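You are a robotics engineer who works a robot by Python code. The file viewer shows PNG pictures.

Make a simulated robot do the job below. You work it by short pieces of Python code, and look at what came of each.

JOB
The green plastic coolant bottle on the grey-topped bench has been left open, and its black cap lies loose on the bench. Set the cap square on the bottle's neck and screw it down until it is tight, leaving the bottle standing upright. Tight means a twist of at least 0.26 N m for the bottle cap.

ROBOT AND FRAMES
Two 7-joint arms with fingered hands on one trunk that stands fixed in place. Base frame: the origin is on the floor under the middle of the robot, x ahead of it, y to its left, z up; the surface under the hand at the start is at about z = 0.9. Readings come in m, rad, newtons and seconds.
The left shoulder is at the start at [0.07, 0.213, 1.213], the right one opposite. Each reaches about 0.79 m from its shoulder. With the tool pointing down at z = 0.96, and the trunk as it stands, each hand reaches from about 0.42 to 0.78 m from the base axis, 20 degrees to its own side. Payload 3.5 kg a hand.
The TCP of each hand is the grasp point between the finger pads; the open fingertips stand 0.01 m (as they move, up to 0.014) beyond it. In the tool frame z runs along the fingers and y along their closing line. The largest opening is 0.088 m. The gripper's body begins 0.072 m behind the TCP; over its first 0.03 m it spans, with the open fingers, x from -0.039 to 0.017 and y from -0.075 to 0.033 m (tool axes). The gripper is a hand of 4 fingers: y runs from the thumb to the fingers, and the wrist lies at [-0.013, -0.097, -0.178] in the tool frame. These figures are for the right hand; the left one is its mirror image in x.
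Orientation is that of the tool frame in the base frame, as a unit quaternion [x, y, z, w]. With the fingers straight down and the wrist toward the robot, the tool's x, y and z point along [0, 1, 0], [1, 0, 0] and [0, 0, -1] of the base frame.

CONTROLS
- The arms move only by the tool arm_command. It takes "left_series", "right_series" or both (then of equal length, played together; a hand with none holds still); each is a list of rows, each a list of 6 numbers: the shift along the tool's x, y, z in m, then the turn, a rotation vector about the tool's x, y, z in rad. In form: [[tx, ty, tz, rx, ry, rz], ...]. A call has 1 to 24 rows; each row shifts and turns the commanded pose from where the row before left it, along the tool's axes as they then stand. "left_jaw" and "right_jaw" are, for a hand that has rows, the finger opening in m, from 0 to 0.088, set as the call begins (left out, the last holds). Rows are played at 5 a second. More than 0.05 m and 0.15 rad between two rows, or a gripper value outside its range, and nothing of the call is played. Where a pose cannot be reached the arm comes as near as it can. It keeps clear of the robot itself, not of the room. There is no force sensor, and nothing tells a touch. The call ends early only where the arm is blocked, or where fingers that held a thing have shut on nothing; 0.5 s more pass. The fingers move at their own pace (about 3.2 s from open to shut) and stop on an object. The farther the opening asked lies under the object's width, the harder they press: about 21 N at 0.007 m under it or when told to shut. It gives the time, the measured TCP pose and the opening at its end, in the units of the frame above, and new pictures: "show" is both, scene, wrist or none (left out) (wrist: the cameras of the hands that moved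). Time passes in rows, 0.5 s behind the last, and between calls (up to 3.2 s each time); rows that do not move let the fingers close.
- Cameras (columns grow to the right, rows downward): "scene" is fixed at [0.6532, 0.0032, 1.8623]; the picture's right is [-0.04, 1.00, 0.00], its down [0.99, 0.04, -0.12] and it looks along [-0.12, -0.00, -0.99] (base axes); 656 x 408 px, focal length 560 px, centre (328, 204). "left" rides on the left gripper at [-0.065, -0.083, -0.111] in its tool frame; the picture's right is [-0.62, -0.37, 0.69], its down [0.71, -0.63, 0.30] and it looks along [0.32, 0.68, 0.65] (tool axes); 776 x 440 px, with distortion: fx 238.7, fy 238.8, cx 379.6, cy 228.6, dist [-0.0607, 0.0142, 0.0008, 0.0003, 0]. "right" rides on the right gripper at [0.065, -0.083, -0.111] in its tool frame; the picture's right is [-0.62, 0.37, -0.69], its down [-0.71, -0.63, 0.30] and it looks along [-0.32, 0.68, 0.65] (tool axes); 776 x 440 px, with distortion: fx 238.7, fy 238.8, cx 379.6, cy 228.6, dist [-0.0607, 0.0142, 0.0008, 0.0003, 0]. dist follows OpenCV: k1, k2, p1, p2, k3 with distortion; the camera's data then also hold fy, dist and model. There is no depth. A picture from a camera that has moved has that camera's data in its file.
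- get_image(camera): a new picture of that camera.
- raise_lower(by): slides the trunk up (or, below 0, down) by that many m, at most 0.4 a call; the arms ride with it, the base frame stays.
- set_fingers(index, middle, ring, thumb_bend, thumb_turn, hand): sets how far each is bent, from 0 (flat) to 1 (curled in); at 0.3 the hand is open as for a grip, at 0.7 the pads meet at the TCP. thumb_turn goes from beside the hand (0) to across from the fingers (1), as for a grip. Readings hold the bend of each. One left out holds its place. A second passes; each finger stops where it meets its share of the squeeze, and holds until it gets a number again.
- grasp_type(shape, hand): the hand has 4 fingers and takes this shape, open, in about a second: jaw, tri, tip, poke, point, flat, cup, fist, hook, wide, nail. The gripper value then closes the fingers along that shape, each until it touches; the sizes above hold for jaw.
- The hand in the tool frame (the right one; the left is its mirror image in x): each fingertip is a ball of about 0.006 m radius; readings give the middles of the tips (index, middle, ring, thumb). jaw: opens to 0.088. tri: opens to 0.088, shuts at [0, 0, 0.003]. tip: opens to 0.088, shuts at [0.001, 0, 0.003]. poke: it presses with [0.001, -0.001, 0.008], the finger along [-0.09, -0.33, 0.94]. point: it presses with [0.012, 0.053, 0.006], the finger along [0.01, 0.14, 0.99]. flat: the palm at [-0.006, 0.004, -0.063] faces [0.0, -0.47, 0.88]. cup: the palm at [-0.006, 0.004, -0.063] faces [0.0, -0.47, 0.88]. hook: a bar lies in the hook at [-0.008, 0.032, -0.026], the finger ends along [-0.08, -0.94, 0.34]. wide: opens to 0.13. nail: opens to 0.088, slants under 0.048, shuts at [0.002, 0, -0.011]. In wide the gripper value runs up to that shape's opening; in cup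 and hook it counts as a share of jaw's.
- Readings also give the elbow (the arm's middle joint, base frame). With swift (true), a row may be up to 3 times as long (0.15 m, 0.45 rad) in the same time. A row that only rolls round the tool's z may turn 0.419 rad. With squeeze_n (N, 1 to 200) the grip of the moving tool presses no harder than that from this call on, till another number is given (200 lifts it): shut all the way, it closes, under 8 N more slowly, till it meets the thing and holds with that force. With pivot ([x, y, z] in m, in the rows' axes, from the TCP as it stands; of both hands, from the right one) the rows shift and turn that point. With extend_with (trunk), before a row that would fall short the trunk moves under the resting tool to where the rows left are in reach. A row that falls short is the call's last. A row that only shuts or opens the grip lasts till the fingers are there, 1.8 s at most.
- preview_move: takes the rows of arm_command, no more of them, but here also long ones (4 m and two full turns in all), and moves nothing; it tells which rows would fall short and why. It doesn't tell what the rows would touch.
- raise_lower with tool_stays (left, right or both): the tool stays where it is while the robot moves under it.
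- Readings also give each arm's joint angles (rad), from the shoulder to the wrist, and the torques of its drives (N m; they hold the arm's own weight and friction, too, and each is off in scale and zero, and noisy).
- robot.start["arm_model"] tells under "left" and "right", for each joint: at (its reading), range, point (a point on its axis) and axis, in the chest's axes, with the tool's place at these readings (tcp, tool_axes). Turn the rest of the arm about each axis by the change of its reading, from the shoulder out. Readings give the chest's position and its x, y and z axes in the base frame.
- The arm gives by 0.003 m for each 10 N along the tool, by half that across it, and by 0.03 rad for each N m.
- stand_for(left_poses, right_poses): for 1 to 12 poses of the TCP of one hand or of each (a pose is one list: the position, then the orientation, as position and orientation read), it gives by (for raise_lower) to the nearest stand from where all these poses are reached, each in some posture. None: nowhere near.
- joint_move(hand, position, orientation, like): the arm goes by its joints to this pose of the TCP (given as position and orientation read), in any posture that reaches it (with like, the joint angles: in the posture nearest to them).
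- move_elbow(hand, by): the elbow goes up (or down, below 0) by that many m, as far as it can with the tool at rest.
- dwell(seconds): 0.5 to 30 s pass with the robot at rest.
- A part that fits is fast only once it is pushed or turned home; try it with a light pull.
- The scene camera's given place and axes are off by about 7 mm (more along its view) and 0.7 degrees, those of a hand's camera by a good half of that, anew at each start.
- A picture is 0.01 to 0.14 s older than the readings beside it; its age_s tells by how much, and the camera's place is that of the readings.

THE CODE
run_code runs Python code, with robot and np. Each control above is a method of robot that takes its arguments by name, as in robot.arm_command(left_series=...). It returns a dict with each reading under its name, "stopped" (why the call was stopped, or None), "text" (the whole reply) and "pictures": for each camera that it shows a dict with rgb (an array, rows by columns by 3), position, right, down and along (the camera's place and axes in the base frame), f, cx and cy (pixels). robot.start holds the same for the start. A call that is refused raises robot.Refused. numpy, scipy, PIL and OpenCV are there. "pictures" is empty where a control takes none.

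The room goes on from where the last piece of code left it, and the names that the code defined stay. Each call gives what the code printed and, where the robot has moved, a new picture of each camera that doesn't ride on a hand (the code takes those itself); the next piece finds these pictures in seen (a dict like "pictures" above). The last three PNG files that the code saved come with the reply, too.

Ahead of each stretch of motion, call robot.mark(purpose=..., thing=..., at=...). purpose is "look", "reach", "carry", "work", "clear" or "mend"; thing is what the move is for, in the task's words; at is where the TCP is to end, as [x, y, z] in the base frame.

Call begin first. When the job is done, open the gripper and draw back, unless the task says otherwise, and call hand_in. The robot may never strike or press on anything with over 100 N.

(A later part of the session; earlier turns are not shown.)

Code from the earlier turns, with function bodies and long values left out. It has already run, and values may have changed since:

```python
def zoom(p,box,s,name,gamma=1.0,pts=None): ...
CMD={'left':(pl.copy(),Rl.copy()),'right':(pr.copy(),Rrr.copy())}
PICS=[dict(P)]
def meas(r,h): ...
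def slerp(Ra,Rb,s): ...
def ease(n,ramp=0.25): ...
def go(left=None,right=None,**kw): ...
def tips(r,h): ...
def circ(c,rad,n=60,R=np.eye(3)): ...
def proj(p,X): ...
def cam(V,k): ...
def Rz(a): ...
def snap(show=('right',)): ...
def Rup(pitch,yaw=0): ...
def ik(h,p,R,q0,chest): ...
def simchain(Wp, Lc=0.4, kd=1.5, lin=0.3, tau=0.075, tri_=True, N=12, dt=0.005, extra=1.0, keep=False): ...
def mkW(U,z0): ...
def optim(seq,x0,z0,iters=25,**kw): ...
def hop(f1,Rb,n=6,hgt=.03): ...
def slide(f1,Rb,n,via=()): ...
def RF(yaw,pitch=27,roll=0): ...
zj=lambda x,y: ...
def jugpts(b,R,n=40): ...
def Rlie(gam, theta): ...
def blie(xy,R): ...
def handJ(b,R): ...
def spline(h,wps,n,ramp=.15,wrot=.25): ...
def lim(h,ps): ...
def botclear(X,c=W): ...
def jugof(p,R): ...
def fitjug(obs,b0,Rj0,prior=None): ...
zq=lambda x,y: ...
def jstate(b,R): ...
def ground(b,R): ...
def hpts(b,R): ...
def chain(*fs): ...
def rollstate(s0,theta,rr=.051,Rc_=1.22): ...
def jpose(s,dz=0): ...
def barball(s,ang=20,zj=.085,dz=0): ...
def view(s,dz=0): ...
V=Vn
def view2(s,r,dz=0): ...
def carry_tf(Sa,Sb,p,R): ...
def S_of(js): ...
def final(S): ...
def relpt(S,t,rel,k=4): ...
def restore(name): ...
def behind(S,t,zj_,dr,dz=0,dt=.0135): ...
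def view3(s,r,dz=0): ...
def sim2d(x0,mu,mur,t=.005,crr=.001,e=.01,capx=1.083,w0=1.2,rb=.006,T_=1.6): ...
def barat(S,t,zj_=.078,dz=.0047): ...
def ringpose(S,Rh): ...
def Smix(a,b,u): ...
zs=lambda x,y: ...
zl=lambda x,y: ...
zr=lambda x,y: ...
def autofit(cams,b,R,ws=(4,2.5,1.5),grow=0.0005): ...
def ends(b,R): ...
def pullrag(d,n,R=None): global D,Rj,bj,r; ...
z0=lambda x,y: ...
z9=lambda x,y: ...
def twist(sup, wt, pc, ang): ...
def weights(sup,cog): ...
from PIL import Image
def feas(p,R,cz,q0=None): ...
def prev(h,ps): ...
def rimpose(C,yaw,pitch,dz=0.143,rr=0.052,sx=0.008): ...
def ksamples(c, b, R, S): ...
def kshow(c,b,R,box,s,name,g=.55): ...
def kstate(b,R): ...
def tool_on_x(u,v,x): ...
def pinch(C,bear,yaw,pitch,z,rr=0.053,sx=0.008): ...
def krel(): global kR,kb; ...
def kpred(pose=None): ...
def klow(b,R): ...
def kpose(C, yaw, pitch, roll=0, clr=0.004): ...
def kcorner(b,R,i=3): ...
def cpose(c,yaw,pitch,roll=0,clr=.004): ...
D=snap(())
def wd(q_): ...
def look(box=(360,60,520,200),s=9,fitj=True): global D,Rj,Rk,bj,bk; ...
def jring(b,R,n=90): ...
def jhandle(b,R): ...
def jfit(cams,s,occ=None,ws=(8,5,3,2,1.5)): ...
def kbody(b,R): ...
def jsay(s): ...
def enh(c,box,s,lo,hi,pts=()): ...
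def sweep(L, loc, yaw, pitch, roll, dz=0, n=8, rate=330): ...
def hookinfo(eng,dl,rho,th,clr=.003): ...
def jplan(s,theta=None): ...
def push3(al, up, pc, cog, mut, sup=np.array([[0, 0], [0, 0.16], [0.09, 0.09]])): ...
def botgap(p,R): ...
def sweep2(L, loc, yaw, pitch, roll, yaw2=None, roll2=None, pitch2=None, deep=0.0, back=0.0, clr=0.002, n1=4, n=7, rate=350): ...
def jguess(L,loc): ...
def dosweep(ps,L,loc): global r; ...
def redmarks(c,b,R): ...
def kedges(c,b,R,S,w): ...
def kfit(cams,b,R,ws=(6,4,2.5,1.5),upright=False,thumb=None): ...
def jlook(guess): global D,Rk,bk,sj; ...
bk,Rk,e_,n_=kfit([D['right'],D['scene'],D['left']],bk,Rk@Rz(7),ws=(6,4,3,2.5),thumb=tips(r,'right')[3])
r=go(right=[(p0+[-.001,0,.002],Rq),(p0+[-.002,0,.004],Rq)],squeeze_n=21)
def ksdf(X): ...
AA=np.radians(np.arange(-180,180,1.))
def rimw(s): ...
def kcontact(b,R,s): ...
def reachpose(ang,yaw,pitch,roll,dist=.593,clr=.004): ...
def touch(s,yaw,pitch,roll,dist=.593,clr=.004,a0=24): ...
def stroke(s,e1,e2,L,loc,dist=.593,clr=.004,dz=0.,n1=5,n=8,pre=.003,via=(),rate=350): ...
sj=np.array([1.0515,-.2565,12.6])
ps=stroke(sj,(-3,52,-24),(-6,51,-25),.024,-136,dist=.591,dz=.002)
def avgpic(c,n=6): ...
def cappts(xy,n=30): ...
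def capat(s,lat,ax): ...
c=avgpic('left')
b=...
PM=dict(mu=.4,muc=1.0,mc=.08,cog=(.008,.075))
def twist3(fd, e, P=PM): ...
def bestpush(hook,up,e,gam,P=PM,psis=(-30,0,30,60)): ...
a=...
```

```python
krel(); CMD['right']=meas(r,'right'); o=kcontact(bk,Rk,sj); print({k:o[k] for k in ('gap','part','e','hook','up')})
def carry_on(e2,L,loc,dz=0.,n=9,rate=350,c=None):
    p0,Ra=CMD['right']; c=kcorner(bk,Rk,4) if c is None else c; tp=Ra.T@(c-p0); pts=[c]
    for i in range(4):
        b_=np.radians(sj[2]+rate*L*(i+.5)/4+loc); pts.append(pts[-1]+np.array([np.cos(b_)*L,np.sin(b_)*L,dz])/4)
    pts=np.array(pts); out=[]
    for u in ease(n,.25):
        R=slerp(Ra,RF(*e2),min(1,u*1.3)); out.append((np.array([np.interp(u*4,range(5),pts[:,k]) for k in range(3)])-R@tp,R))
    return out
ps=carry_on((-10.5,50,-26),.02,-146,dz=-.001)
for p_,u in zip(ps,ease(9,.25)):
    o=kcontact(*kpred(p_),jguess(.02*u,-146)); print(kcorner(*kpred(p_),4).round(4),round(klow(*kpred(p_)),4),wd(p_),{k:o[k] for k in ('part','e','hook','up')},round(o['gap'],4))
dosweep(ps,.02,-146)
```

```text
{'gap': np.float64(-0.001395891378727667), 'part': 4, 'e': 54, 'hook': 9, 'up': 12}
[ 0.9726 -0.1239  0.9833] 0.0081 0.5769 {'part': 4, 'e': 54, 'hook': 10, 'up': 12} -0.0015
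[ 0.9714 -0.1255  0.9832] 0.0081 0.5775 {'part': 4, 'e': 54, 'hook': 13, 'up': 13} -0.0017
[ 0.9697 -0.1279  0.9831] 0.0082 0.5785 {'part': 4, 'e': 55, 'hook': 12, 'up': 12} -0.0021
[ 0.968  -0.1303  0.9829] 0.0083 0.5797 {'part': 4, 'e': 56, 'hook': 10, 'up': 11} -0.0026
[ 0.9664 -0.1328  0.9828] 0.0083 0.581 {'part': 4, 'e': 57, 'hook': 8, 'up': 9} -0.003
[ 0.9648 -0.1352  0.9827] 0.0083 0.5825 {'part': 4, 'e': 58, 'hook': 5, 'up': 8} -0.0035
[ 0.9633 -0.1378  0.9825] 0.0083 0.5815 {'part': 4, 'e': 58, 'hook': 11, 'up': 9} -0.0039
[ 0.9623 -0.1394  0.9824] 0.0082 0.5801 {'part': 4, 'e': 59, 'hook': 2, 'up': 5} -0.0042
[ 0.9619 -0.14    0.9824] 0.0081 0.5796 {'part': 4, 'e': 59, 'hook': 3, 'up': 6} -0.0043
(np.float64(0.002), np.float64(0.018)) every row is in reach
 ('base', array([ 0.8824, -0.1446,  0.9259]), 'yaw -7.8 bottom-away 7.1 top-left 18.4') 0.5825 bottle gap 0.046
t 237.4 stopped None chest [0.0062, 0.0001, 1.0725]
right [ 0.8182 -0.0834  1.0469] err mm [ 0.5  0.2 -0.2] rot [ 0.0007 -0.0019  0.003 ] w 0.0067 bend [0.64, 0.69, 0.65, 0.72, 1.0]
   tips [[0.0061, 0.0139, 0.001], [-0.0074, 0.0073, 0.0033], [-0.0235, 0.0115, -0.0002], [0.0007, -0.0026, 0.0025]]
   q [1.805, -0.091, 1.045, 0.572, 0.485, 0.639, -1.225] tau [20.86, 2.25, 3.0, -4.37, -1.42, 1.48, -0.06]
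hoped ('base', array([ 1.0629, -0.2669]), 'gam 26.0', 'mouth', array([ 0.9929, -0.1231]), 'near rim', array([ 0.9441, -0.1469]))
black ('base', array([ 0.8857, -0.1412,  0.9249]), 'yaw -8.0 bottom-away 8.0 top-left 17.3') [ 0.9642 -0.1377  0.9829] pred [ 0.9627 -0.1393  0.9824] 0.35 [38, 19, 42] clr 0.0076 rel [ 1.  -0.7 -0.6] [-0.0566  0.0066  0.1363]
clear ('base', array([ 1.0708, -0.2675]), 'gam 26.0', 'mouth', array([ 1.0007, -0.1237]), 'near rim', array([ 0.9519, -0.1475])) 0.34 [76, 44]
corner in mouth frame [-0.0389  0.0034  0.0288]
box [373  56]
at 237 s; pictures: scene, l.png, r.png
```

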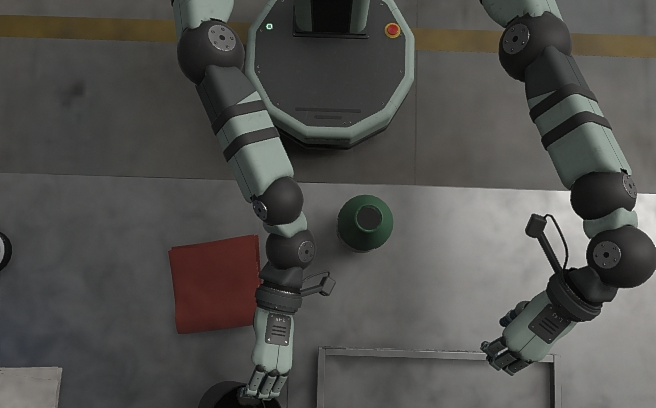

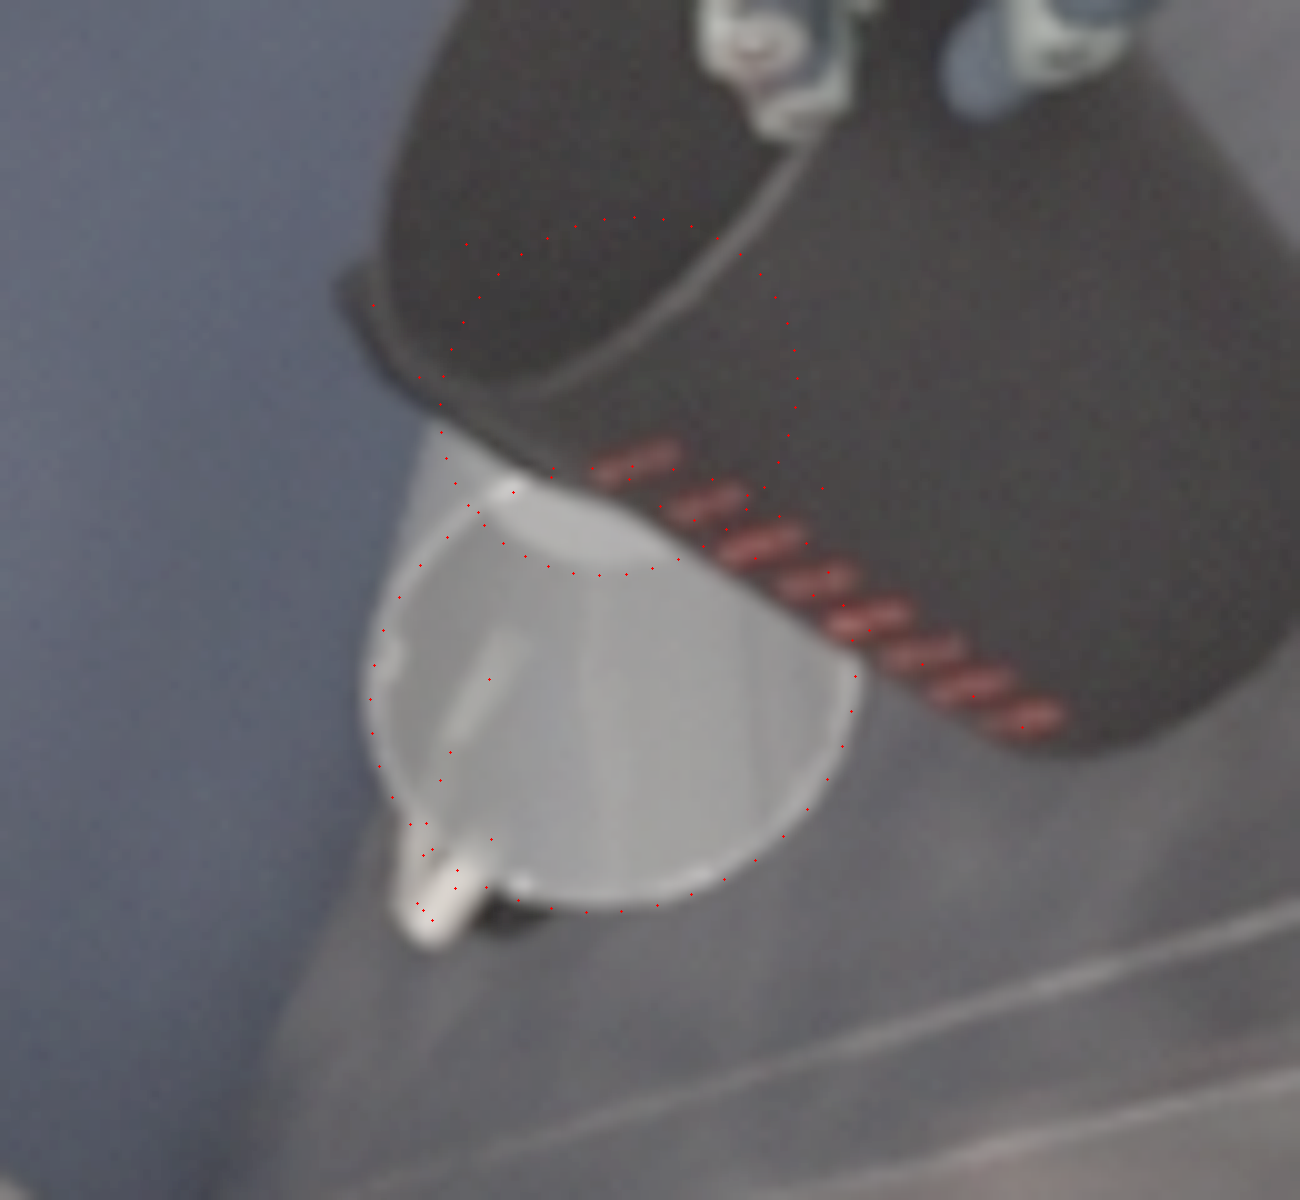

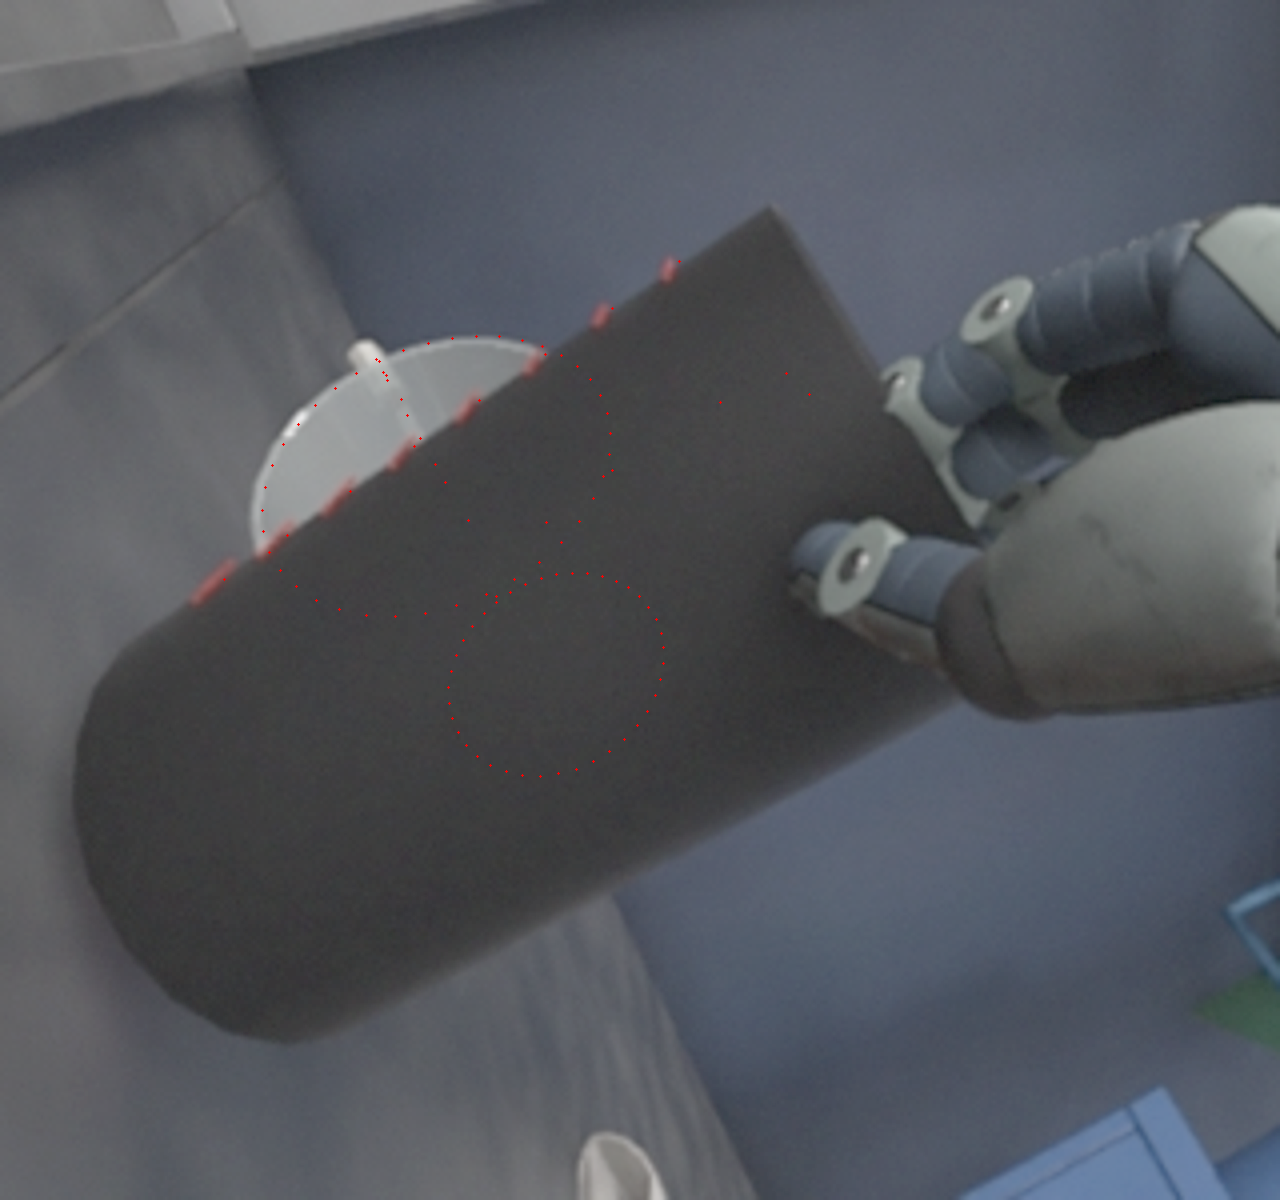

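```python
cl=avgpic('left'); cr=avgpic('right'); b_,R_=jplan(sj)
P_=np.vstack([jring(b_,R_,60),jhandle(b_,R_)[::2]])
a=zoom(cl,(400,90,470,160),13,None,.5); b=zoom(cl,(400,90,470,160),13,None,.5,proj(cl,np.vstack([P_,cappts(capat(sj,.063,.098))])))
Image.fromarray(np.hstack([a,b])).save('a.png')
a=zoom(cr,(215,215,305,290),10,None,.5); b=zoom(cr,(215,215,305,290),10,None,.5,proj(cr,P_))
Image.fromarray(np.hstack([a,b])).save('b.png'); print(capat(sj,.063,.098))
N=len(PICS); ims=[]
for k in (N-4,N-2,N-1):
    c=cam(V,(k,'left')); im=zoom(c,(395,105,465,165),9,None,.5)
    for u in range(400,465,10): im[:, (u-395)*9]=(255,255,0) if u%50==0 else (90,90,0)
    for v in range(110,165,10): im[(v-105)*9]=(255,255,0) if v%50==0 else (90,90,0)
    ims.append(im); print(c['position'].round(4),c['along'].round(4),proj(c,[1,-.12,.95]))
Image.fromarray(np.hstack(ims)).save('c.png')
```

```text
[ 1.0844 -0.1518]
[0.6008 0.2584 1.186 ] [ 0.8596 -0.2333 -0.4546] [[434.5962 128.7803]]
[0.6007 0.2581 1.186 ] [ 0.8598 -0.233  -0.4544] [[434.6147 128.836 ]]
[0.6007 0.2583 1.1859] [ 0.8598 -0.2331 -0.4543] [[434.6213 128.7775]]
at 237 s; pictures: a.png, b.png, c.png
```

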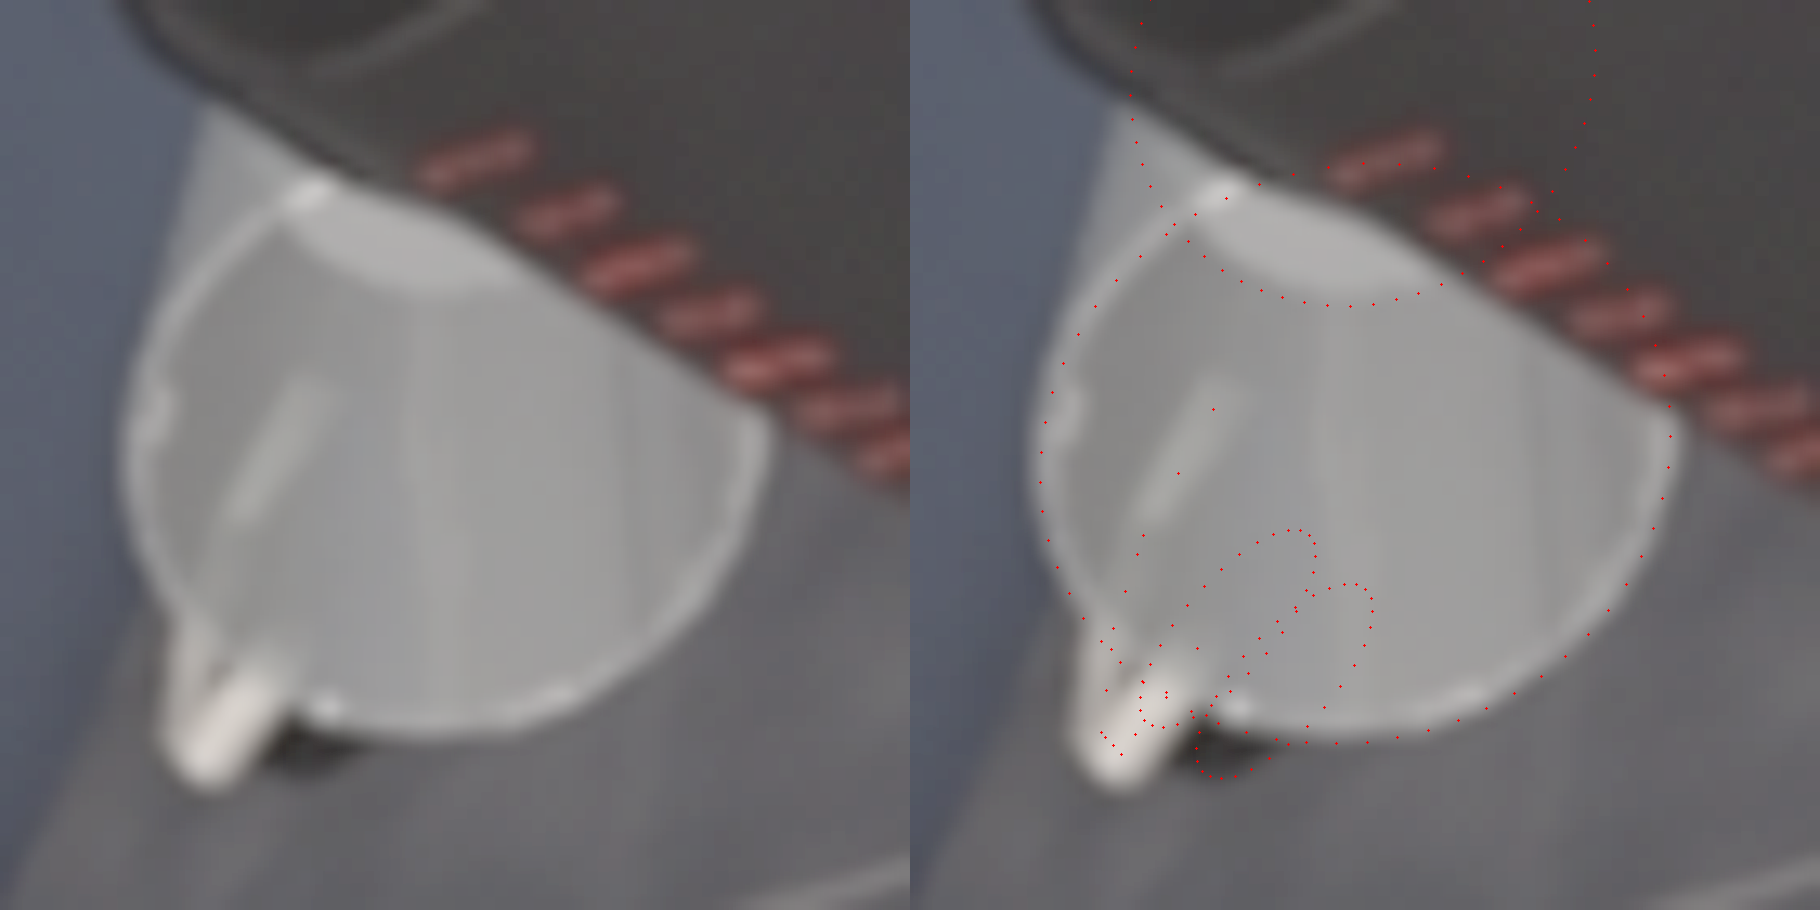

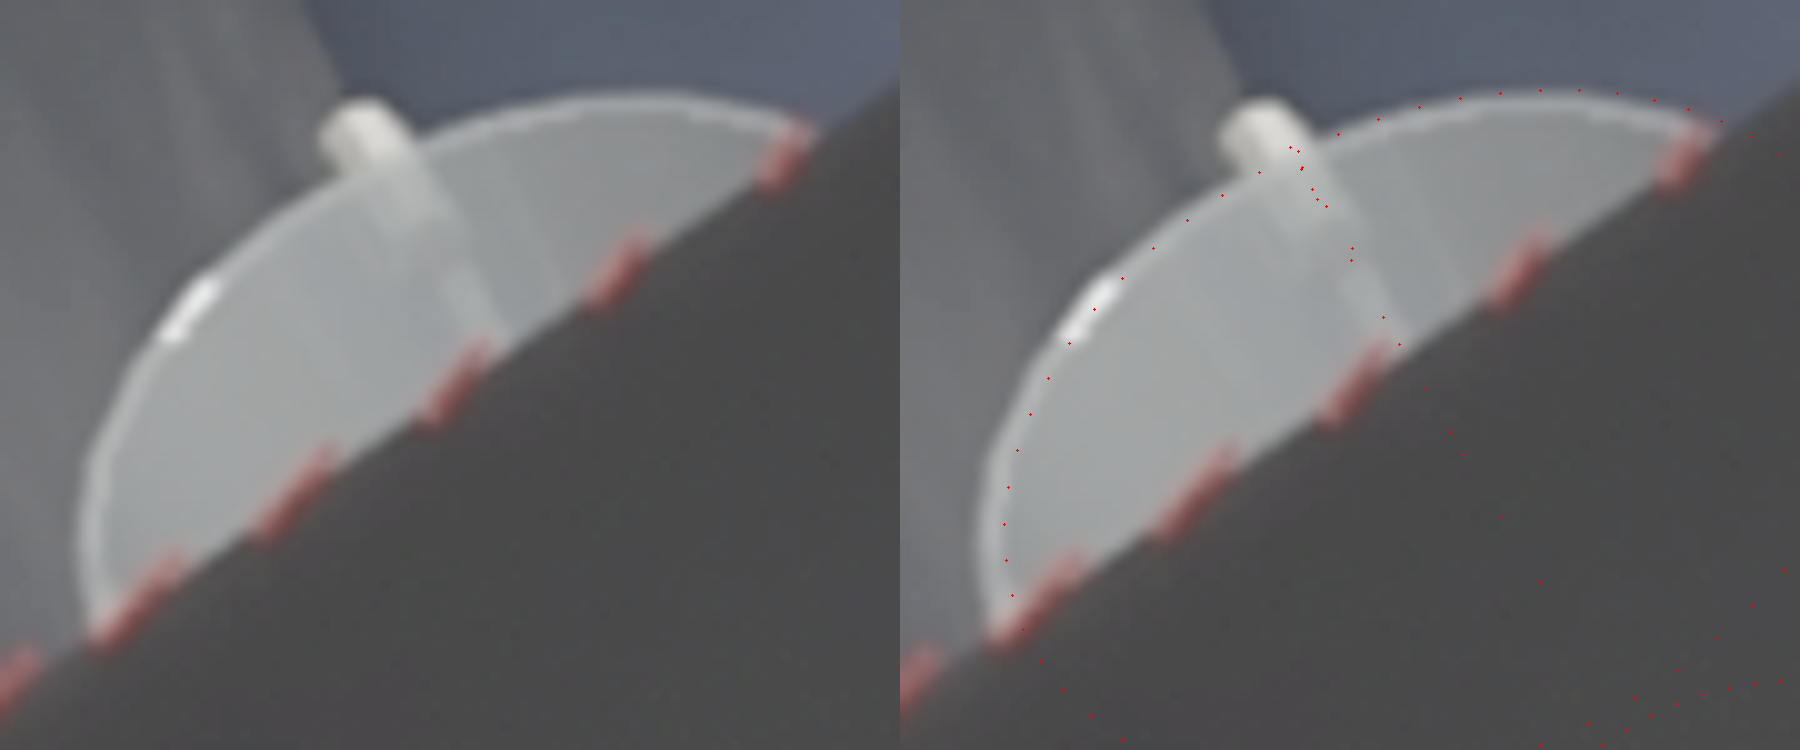

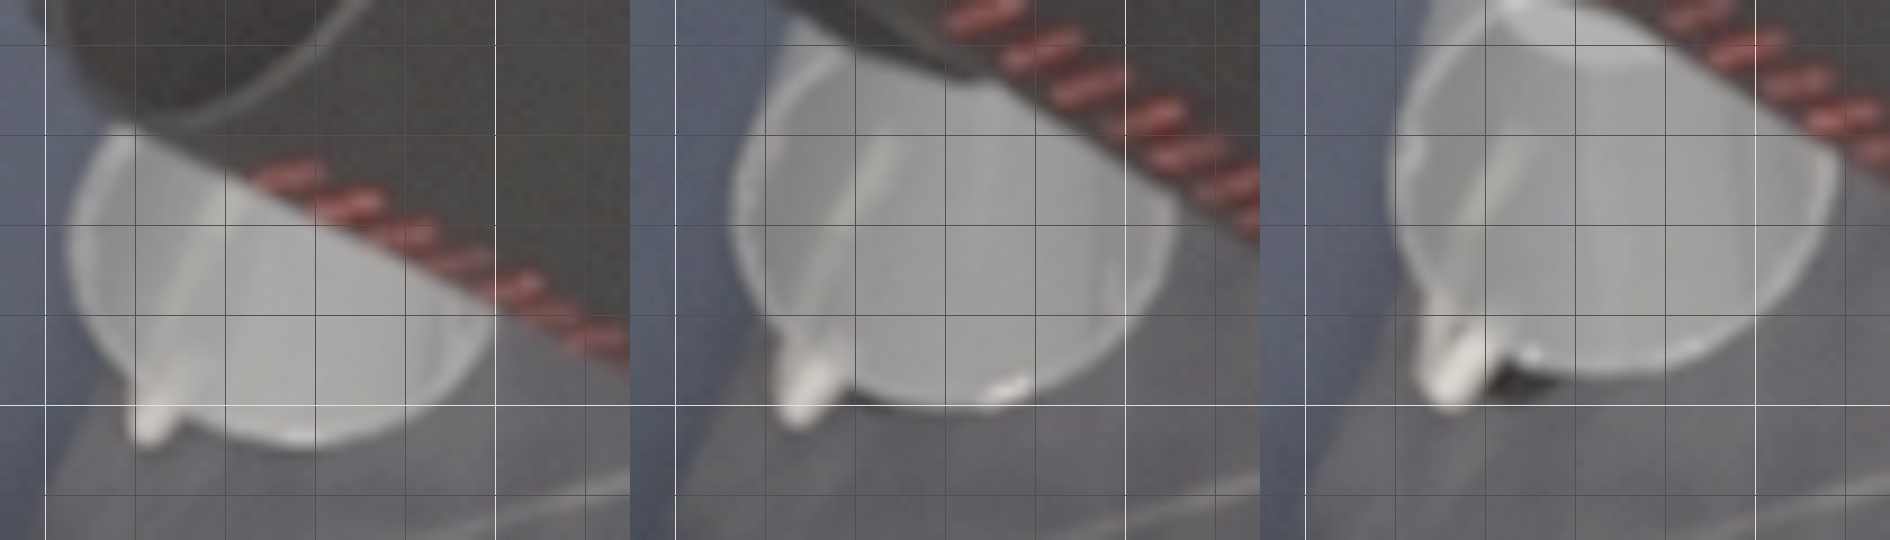

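```python
sj=np.array([1.068,-.268,25.6]); krel(); CMD['right']=meas(r,'right')
def rimw(s,A=None):
    A=AA if A is None else A; b,R=jplan(s); f_=Rz(s[2])[:,0]; up=np.cross(f_,R[:,2]); return b+R[:,2]*.159+.0533*(-np.cos(A)[:,None]*f_+np.sin(A)[:,None]*up)
def kcontact(b,R,s):
    d=ksdf((rimw(s)-b)@R); part,j=np.unravel_index(d.argmin(),d.shape); A=AA[j]+np.radians(np.linspace(-1,1,101)); P_=rimw(s,A); X=(P_-b)@R; d=ksdf(X)[part]; j=d.argmin(); x=X[j]
    g=ksdf(np.vstack([x+np.eye(3)*1e-6,x-np.eye(3)*1e-6]))[part]; n=R@(g[:3]-g[3:]); n/=np.linalg.norm(n); nl=Rz(-s[2])@n
    return dict(gap=d.min()-.001,part=int(part),e=round(np.degrees(A[j])),hook=round(np.degrees(np.arctan2(-nl[0],-nl[1]))),up=round(np.degrees(np.arcsin(nl[2]))),pt=P_[j],local=x)
PM=dict(mu=.2,muc=.2,mc=.15,cog=(.01,.08))
print(jsay(sj))
for roll in (-10,-18,-26):
    for pit in (62,68,74):
        for clr in (.004,.016):
            row=[]
            for yw in (-2,3,8,13):
                a,o=touch(sj,yw,pit,roll,.592,clr); row.append('%2d:p%d e%3d h%3d u%3d d%4.2f'%(yw,o['part'],o['e'],o['hook'],o['up'],bestpush(o['hook'],o['up'],o['e'],sj[2],PM,(0,30))[0]))
            print(roll,pit,clr,kstate(*kpred(reachpose(a,3,pit,roll)))[2].replace('bottom-away','th').replace('top-left','rho'),' | '.join(row))
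```

```text
('base', array([ 1.068, -0.268]), 'gam 25.6', 'mouth', array([ 0.9989, -0.1238]), 'near rim', array([ 0.9499, -0.1473]))
-10 62 0.004 yaw 5.1 th 20.4 rho 1.4 -2:p0 e-32 h 12 u -9 d1.47 |  3:p0 e-36 h 16 u-13 d1.30 |  8:p0 e-38 h 16 u-14 d1.31 | 13:p0 e-38 h 13 u-12 d1.44
-10 62 0.016 yaw 5.1 th 20.4 rho 1.4 -2:p0 e-20 h 19 u -9 d1.09 |  3:p0 e-23 h 25 u-12 d0.82 |  8:p0 e 29 h  7 u  2 d1.39 | 13:p0 e 25 h  6 u  1 d1.46
-10 68 0.004 yaw 6.3 th 26.3 rho 1.7 -2:p0 e-31 h 21 u-14 d1.05 |  3:p0 e-35 h 24 u-18 d0.92 |  8:p0 e-38 h 23 u-19 d0.98 | 13:p0 e-37 h 19 u-16 d1.16
-10 68 0.016 yaw 6.3 th 26.3 rho 1.7 -2:p0 e-20 h 30 u-12 d0.57 |  3:p0 e 33 h  9 u  4 d1.27 |  8:p0 e 35 h  7 u  3 d1.35 | 13:p0 e 31 h  5 u  1 d1.47
-10 74 0.004 yaw 7.5 th 32.2 rho 2.2 -2:p0 e-30 h 25 u-15 d0.85 |  3:p0 e-35 h 28 u-20 d0.73 |  8:p0 e 21 h 10 u  2 d1.29 | 13:p0 e 17 h  7 u  0 d1.46
-10 74 0.016 yaw 7.5 th 32.2 rho 2.2 -2:p0 e 26 h 15 u  5 d1.01 |  3:p0 e 34 h 10 u  5 d1.21 |  8:p0 e 34 h  8 u  3 d1.31 | 13:p0 e 29 h  6 u  1 d1.43
-18 62 0.004 yaw 8.0 th 19.6 rho 9.9 -2:p0 e-22 h 11 u -6 d1.48 |  3:p0 e-27 h 17 u-10 d1.22 |  8:p0 e-29 h 19 u-12 d1.14 | 13:p0 e-31 h 17 u-12 d1.24
-18 62 0.016 yaw 8.0 th 19.6 rho 9.9 -2:p0 e-10 h 16 u -5 d1.19 |  3:p0 e-15 h 24 u -7 d0.83 |  8:p0 e-17 h 27 u-10 d0.69 | 13:p0 e-19 h 25 u-10 d0.80
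-18 68 0.004 yaw 10.1 th 25.2 rho 10.6 -2:p0 e-22 h 20 u-10 d1.05 |  3:p0 e-28 h 25 u-14 d0.84 |  8:p0 e-31 h 26 u-16 d0.81 | 13:p0 e-31 h 23 u-15 d0.95
-18 68 0.016 yaw 10.1 th 25.2 rho 10.6 -2:p0 e-11 h 27 u -7 d0.66 |  3:p0 e-16 h 34 u-11 d0.37 |  8:p0 e-19 h 36 u-13 d0.30 | 13:p0 e-20 h 32 u-12 d0.48
-18 74 0.004 yaw 12.4 th 30.6 rho 11.5 -2:p0 e-22 h 25 u-12 d0.81 |  3:p0 e-28 h 29 u-16 d0.65 |  8:p0 e-30 h 29 u-18 d0.66 | 13:p0 e-30 h 25 u-15 d0.85
-18 74 0.016 yaw 12.4 th 30.6 rho 11.5 -2:p0 e-12 h 35 u -9 d0.31 |  3:p0 e 28 h 18 u  8 d0.85 |  8:p0 e 30 h 15 u  7 d0.99 | 13:p0 e 25 h 14 u  4 d1.07
-26 62 0.004 yaw 10.8 th 18.0 rho 18.4 -2:p0 e-11 h  8 u -3 d1.57 |  3:p0 e-16 h 17 u -6 d1.17 |  8:p0 e-20 h 22 u -9 d0.95 | 13:p0 e-22 h 22 u-10 d0.96
-26 62 0.016 yaw 10.8 th 18.0 rho 18.4 -2:p0 e  1 h 10 u -2 d1.41 |  3:p0 e -4 h 21 u -3 d0.91 |  8:p0 e -8 h 27 u -5 d0.64 | 13:p0 e-10 h 28 u -6 d0.61
-26 68 0.004 yaw 13.8 th 22.9 rho 19.3 -2:p0 e-12 h 18 u -6 d1.10 |  3:p0 e-18 h 26 u-10 d0.74 |  8:p0 e-22 h 28 u-13 d0.67 | 13:p0 e-24 h 27 u-13 d0.73
-26 68 0.016 yaw 13.8 th 22.9 rho 19.3 -2:p0 e  0 h 23 u -2 d0.79 |  3:p0 e -7 h 34 u -5 d0.32 |  8:p0 e-11 h 37 u -8 d0.22 | 13:p0 e-13 h 35 u -9 d0.31
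-26 74 0.004 yaw 17.1 th 27.6 rho 20.6 -2:p0 e-14 h 25 u -7 d0.77 |  3:p0 e-20 h 31 u-12 d0.52 |  8:p0 e-24 h 31 u-14 d0.54 | 13:p0 e-24 h 27 u-13 d0.73
-26 74 0.016 yaw 17.1 th 27.6 rho 20.6 -2:p0 e -3 h 33 u -3 d0.34 |  3:p0 e-10 h 41 u -8 d0.09 |  8:p0 e 24 h 24 u  9 d0.58 | 13:p0 e-14 h 38 u-10 d0.20
at 237 s; pictures: none, as the robot has not moved
```

```python
E1=(7,68.5,-24)
a,o=touch(sj,*E1,.592,.019); print(a,o)
qpre=reachpose(a+1.2,*E1,.592,.019)
p0,Rq=CMD['right']
wps=[cpose(kcorner(bk,Rk,4)[:2]+[-.002,.022],-7,53,-25,.011),cpose((.985,-.078),1,61,-24,.016),qpre]
ps=spline('right',wps,12,ramp=.25,wrot=.12)
for p_ in ps:
    o=kcontact(*kpred(p_),sj); print(kpred(p_)[0].round(3),kcorner(*kpred(p_),4).round(3),round(klow(*kpred(p_)),4),wd(p_),o['part'],round(o['gap'],4),botgap(*p_)[0])
print(lim('right',ps),prev('right',ps))
```

```text
7.809152821320312 {'gap': np.float64(0.00047046016628555804), 'part': 0, 'e': -10, 'hook': 39, 'up': -8, 'pt': array([ 0.9519, -0.147 ,  0.9445]), 'local': array([-0.0261, -0.0418, -0.0002])}
[ 0.885 -0.139  0.925] [ 0.964 -0.135  0.984] 0.008 0.5778 4 0.0017 0.048
[ 0.885 -0.134  0.927] [ 0.962 -0.128  0.986] 0.0091 0.5724 4 0.0088 0.048
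[ 0.886 -0.126  0.928] [ 0.962 -0.117  0.99 ] 0.0108 0.5656 4 0.0186 0.046
[ 0.894 -0.118  0.931] [ 0.967 -0.106  0.995] 0.0124 0.562 0 0.0183 0.053
[ 0.904 -0.111  0.933] [ 0.973 -0.095  1.   ] 0.0138 0.561 0 0.0147 0.057
[ 0.914 -0.104  0.935] [ 0.98  -0.084  1.005] 0.0151 0.5622 0 0.0121 0.061
[ 0.924 -0.099  0.938] [ 0.987 -0.076  1.009] 0.0163 0.565 0 0.0107 0.073
[ 0.935 -0.094  0.94 ] [ 0.994 -0.069  1.014] 0.0173 0.57 0 0.0096 0.082
[ 0.947 -0.091  0.942] [ 1.002 -0.063  1.017] 0.0181 0.5774 0 0.0094 0.093
[ 0.957 -0.089  0.944] [ 1.01 -0.06  1.02] 0.0187 0.585 0 0.0103 0.103
[ 0.964 -0.088  0.944] [ 1.015 -0.058  1.022] 0.0189 0.5902 0 0.0115 0.109
[ 0.966 -0.088  0.945] [ 1.016 -0.058  1.022] 0.019 0.592 0 0.012 0.111
(np.float64(0.008), np.float64(0.068)) every row is in reach
at 237 s; pictures: scene
```

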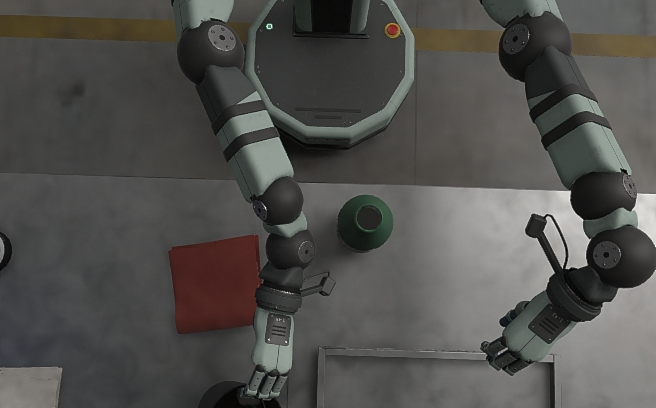

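```python
robot.mark(purpose='mend',thing='clear jug, to fetch the black cap',at=ps[-1][0].tolist())
r=go(right=ps); sv_=sj.copy(); jlook(sj); o=kcontact(bk,Rk,sv_); print(o)
```

```text
t 240.4 stopped None chest [0.0048, 0.0003, 1.0727]
right [ 0.8516 -0.0739  1.0382] err mm [ 2.1  0.3 -1.7] rot [0.0011 0.0039 0.0001] w 0.0067 bend [0.63, 0.69, 0.65, 0.72, 1.0]
   tips [[0.0072, 0.0142, 0.0023], [-0.0074, 0.0073, 0.0033], [-0.0235, 0.0115, -0.0002], [0.0004, -0.0032, 0.0026]]
   q [1.611, -0.037, 0.588, 0.335, -0.298, 0.391, -1.096] tau [21.89, 1.22, 2.32, -6.53, -1.56, 1.58, -0.11]
black ('base', array([ 0.9683, -0.093 ,  0.9428]), 'yaw 16.3 bottom-away 23.9 top-left 17.9') [ 1.0191 -0.0628  1.0205] pred [ 1.0182 -0.0573  1.0201] 0.3 [37, 0, 84] clr 0.0169 rel [-1.1 -0.  -0.8] [-0.0565  0.0081  0.137 ]
clear ('base', array([ 1.045, -0.245]), 'gam 23.1', 'mouth', array([ 0.9823, -0.0979]), 'near rim', array([ 0.9323, -0.1192])) 0.32 [13, 28]
corner in mouth frame [0.0476 0.0179 0.0664]
box [375  62]
{'gap': np.float64(0.007592701101154964), 'part': 0, 'e': -12, 'hook': 37, 'up': -9, 'pt': array([ 0.9522, -0.1469,  0.943 ]), 'local': array([-0.0277, -0.0489, -0.0019])}
at 240 s; pictures: scene, l.png, r.png
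```

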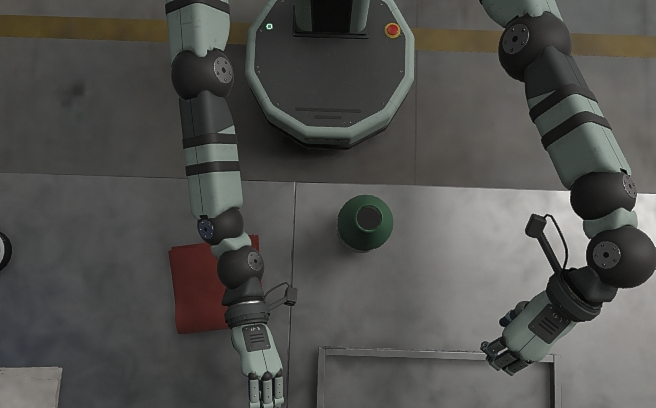

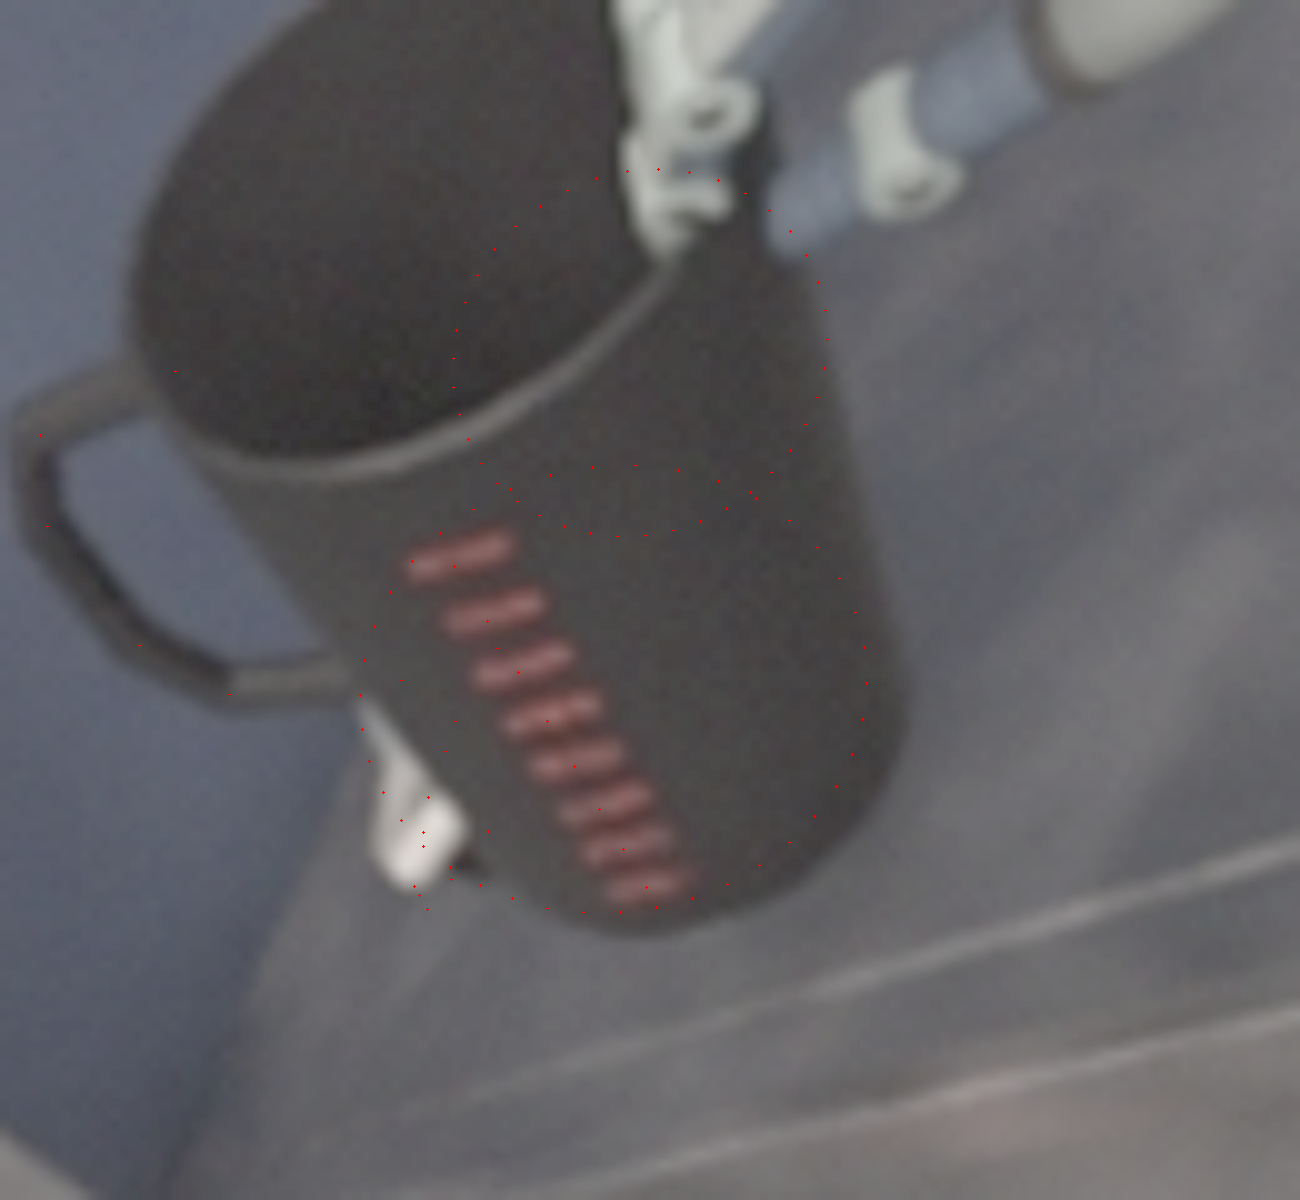

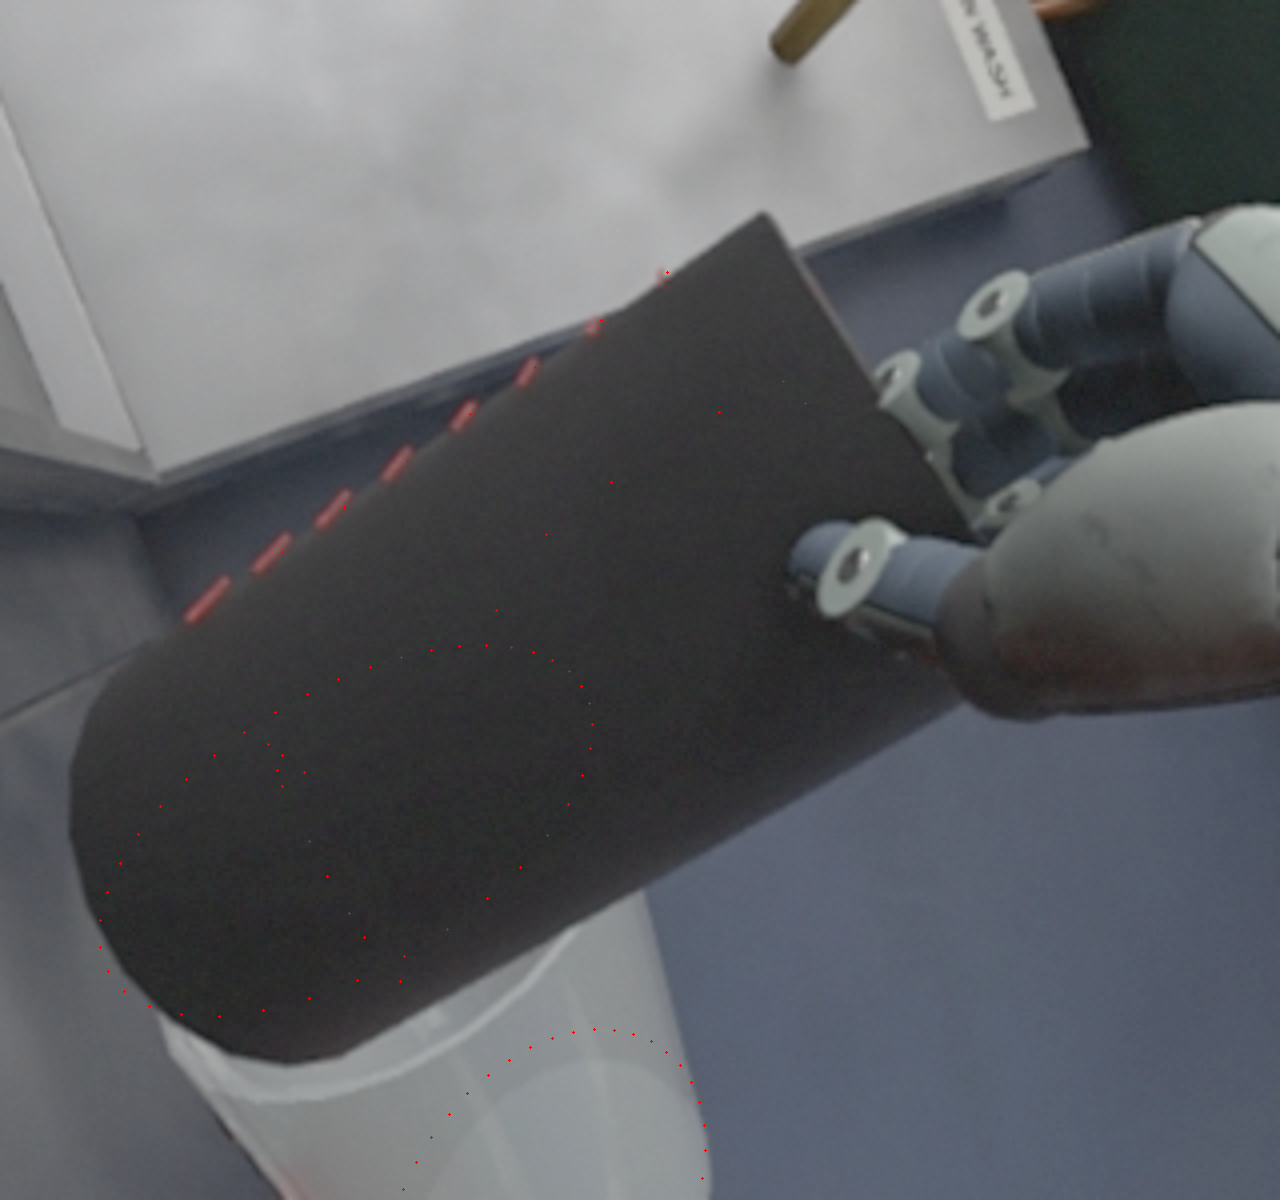

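```python
sj=sv_.copy(); krel(); CMD['right']=meas(r,'right')
zoom(D['right'],(180,340,360,440),8,'r0.png',.55,proj(D['right'],jring(*jplan(sj))))
ps=stroke(sj,E1,(5,68.5,-24),.035,-156,dist=.592,clr=.017,n1=3,n=10,pre=.002)
for p_,u in zip(ps[3:],ease(10,.25)):
    o=kcontact(*kpred(p_),jguess(.035*u,-156)); print(kpred(p_)[0].round(3),wd(p_),{k:o[k] for k in ('part','e','hook','up')},round(o['gap'],4))
t=prev('right',ps); print(lim('right',ps),t)
if 'every' in t:
    robot.mark(purpose='mend',thing='clear jug, to fetch the black cap',at=ps[-1][0].tolist())
    r=go(right=ps); D=snap(()); sg=jguess(.033,-156); print(jsay(sg))
    bk,Rk,e_,n_=kfit([D['right'],D['scene'],D['left']],*kpred(),ws=(12,8,6,4,3,2.5),thumb=tips(r,'right')[3]); print(kstate(bk,Rk),kstate(*kpred()),klow(bk,Rk))
    P_=np.vstack([jring(*jplan(sg),50),jhandle(*jplan(sg))[::2]])
    zoom(D['right'],(160,220,400,440),5,'r.png',.55,proj(D['right'],P_)); zoom(D['left'],(390,70,500,165),11,'l.png',.5,proj(D['left'],P_))
```

```text
contact {'part': 0, 'e': -11, 'hook': 38, 'up': -9} 8.3
[ 0.967 -0.103  0.943] 0.5911 {'part': 0, 'e': -11, 'hook': 44, 'up': -1} -0.0014
[ 0.965 -0.105  0.943] 0.5893 {'part': 0, 'e': -11, 'hook': 45, 'up': -1} -0.0014
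[ 0.963 -0.109  0.943] 0.5862 {'part': 0, 'e': -11, 'hook': 45, 'up': -14} -0.0013
[ 0.96  -0.113  0.943] 0.5833 {'part': 0, 'e': -11, 'hook': 49, 'up': -1} -0.0012
[ 0.958 -0.116  0.943] 0.5805 {'part': 0, 'e': -11, 'hook': 51, 'up': -1} -0.0011
[ 0.955 -0.12   0.943] 0.5778 {'part': 0, 'e': -11, 'hook': 53, 'up': -2} -0.0011
[ 0.953 -0.124  0.943] 0.5752 {'part': 0, 'e': 41, 'hook': 22, 'up': 16} -0.0009
[ 0.951 -0.128  0.943] 0.5727 {'part': 0, 'e': 44, 'hook': 21, 'up': 18} -0.0013
[ 0.95  -0.131  0.943] 0.5713 {'part': 0, 'e': 46, 'hook': 20, 'up': 18} -0.0016
[ 0.949 -0.132  0.943] 0.5708 {'part': 0, 'e': 47, 'hook': 20, 'up': 18} -0.0016
(np.float64(0.004), np.float64(0.005)) every row is in reach

t 244.0 stopped None chest [0.0057, 0.0003, 1.0737]
right [ 0.8302 -0.1091  1.039 ] err mm [-2.9 -0.7  1. ] rot [-0.0025 -0.0036 -0.0033] w 0.0067 bend [0.63, 0.69, 0.65, 0.72, 1.0]
   tips [[0.0072, 0.0142, 0.0023], [-0.0081, 0.0074, 0.0032], [-0.0217, 0.013, -0.0002], [0.0013, -0.0029, 0.0017]]
   q [1.763, 0.157, 0.637, 0.785, -0.386, 0.593, -1.272] tau [20.68, 0.49, 4.66, -6.41, -1.59, 1.4, -0.02]
('base', array([ 1.0701, -0.2698]), 'gam 37.2', 'mouth', array([ 0.9735, -0.1424]), 'near rim', array([ 0.9302, -0.1751]))
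('base', array([ 0.9459, -0.1303,  0.9418]), 'yaw 14.4 bottom-away 23.6 top-left 17.2') ('base', array([ 0.9468, -0.133 ,  0.9446]), 'yaw 14.3 bottom-away 24.2 top-left 18.2') 0.016401397544056118
at 244 s; pictures: scene, r0.png, r.png, l.png
```

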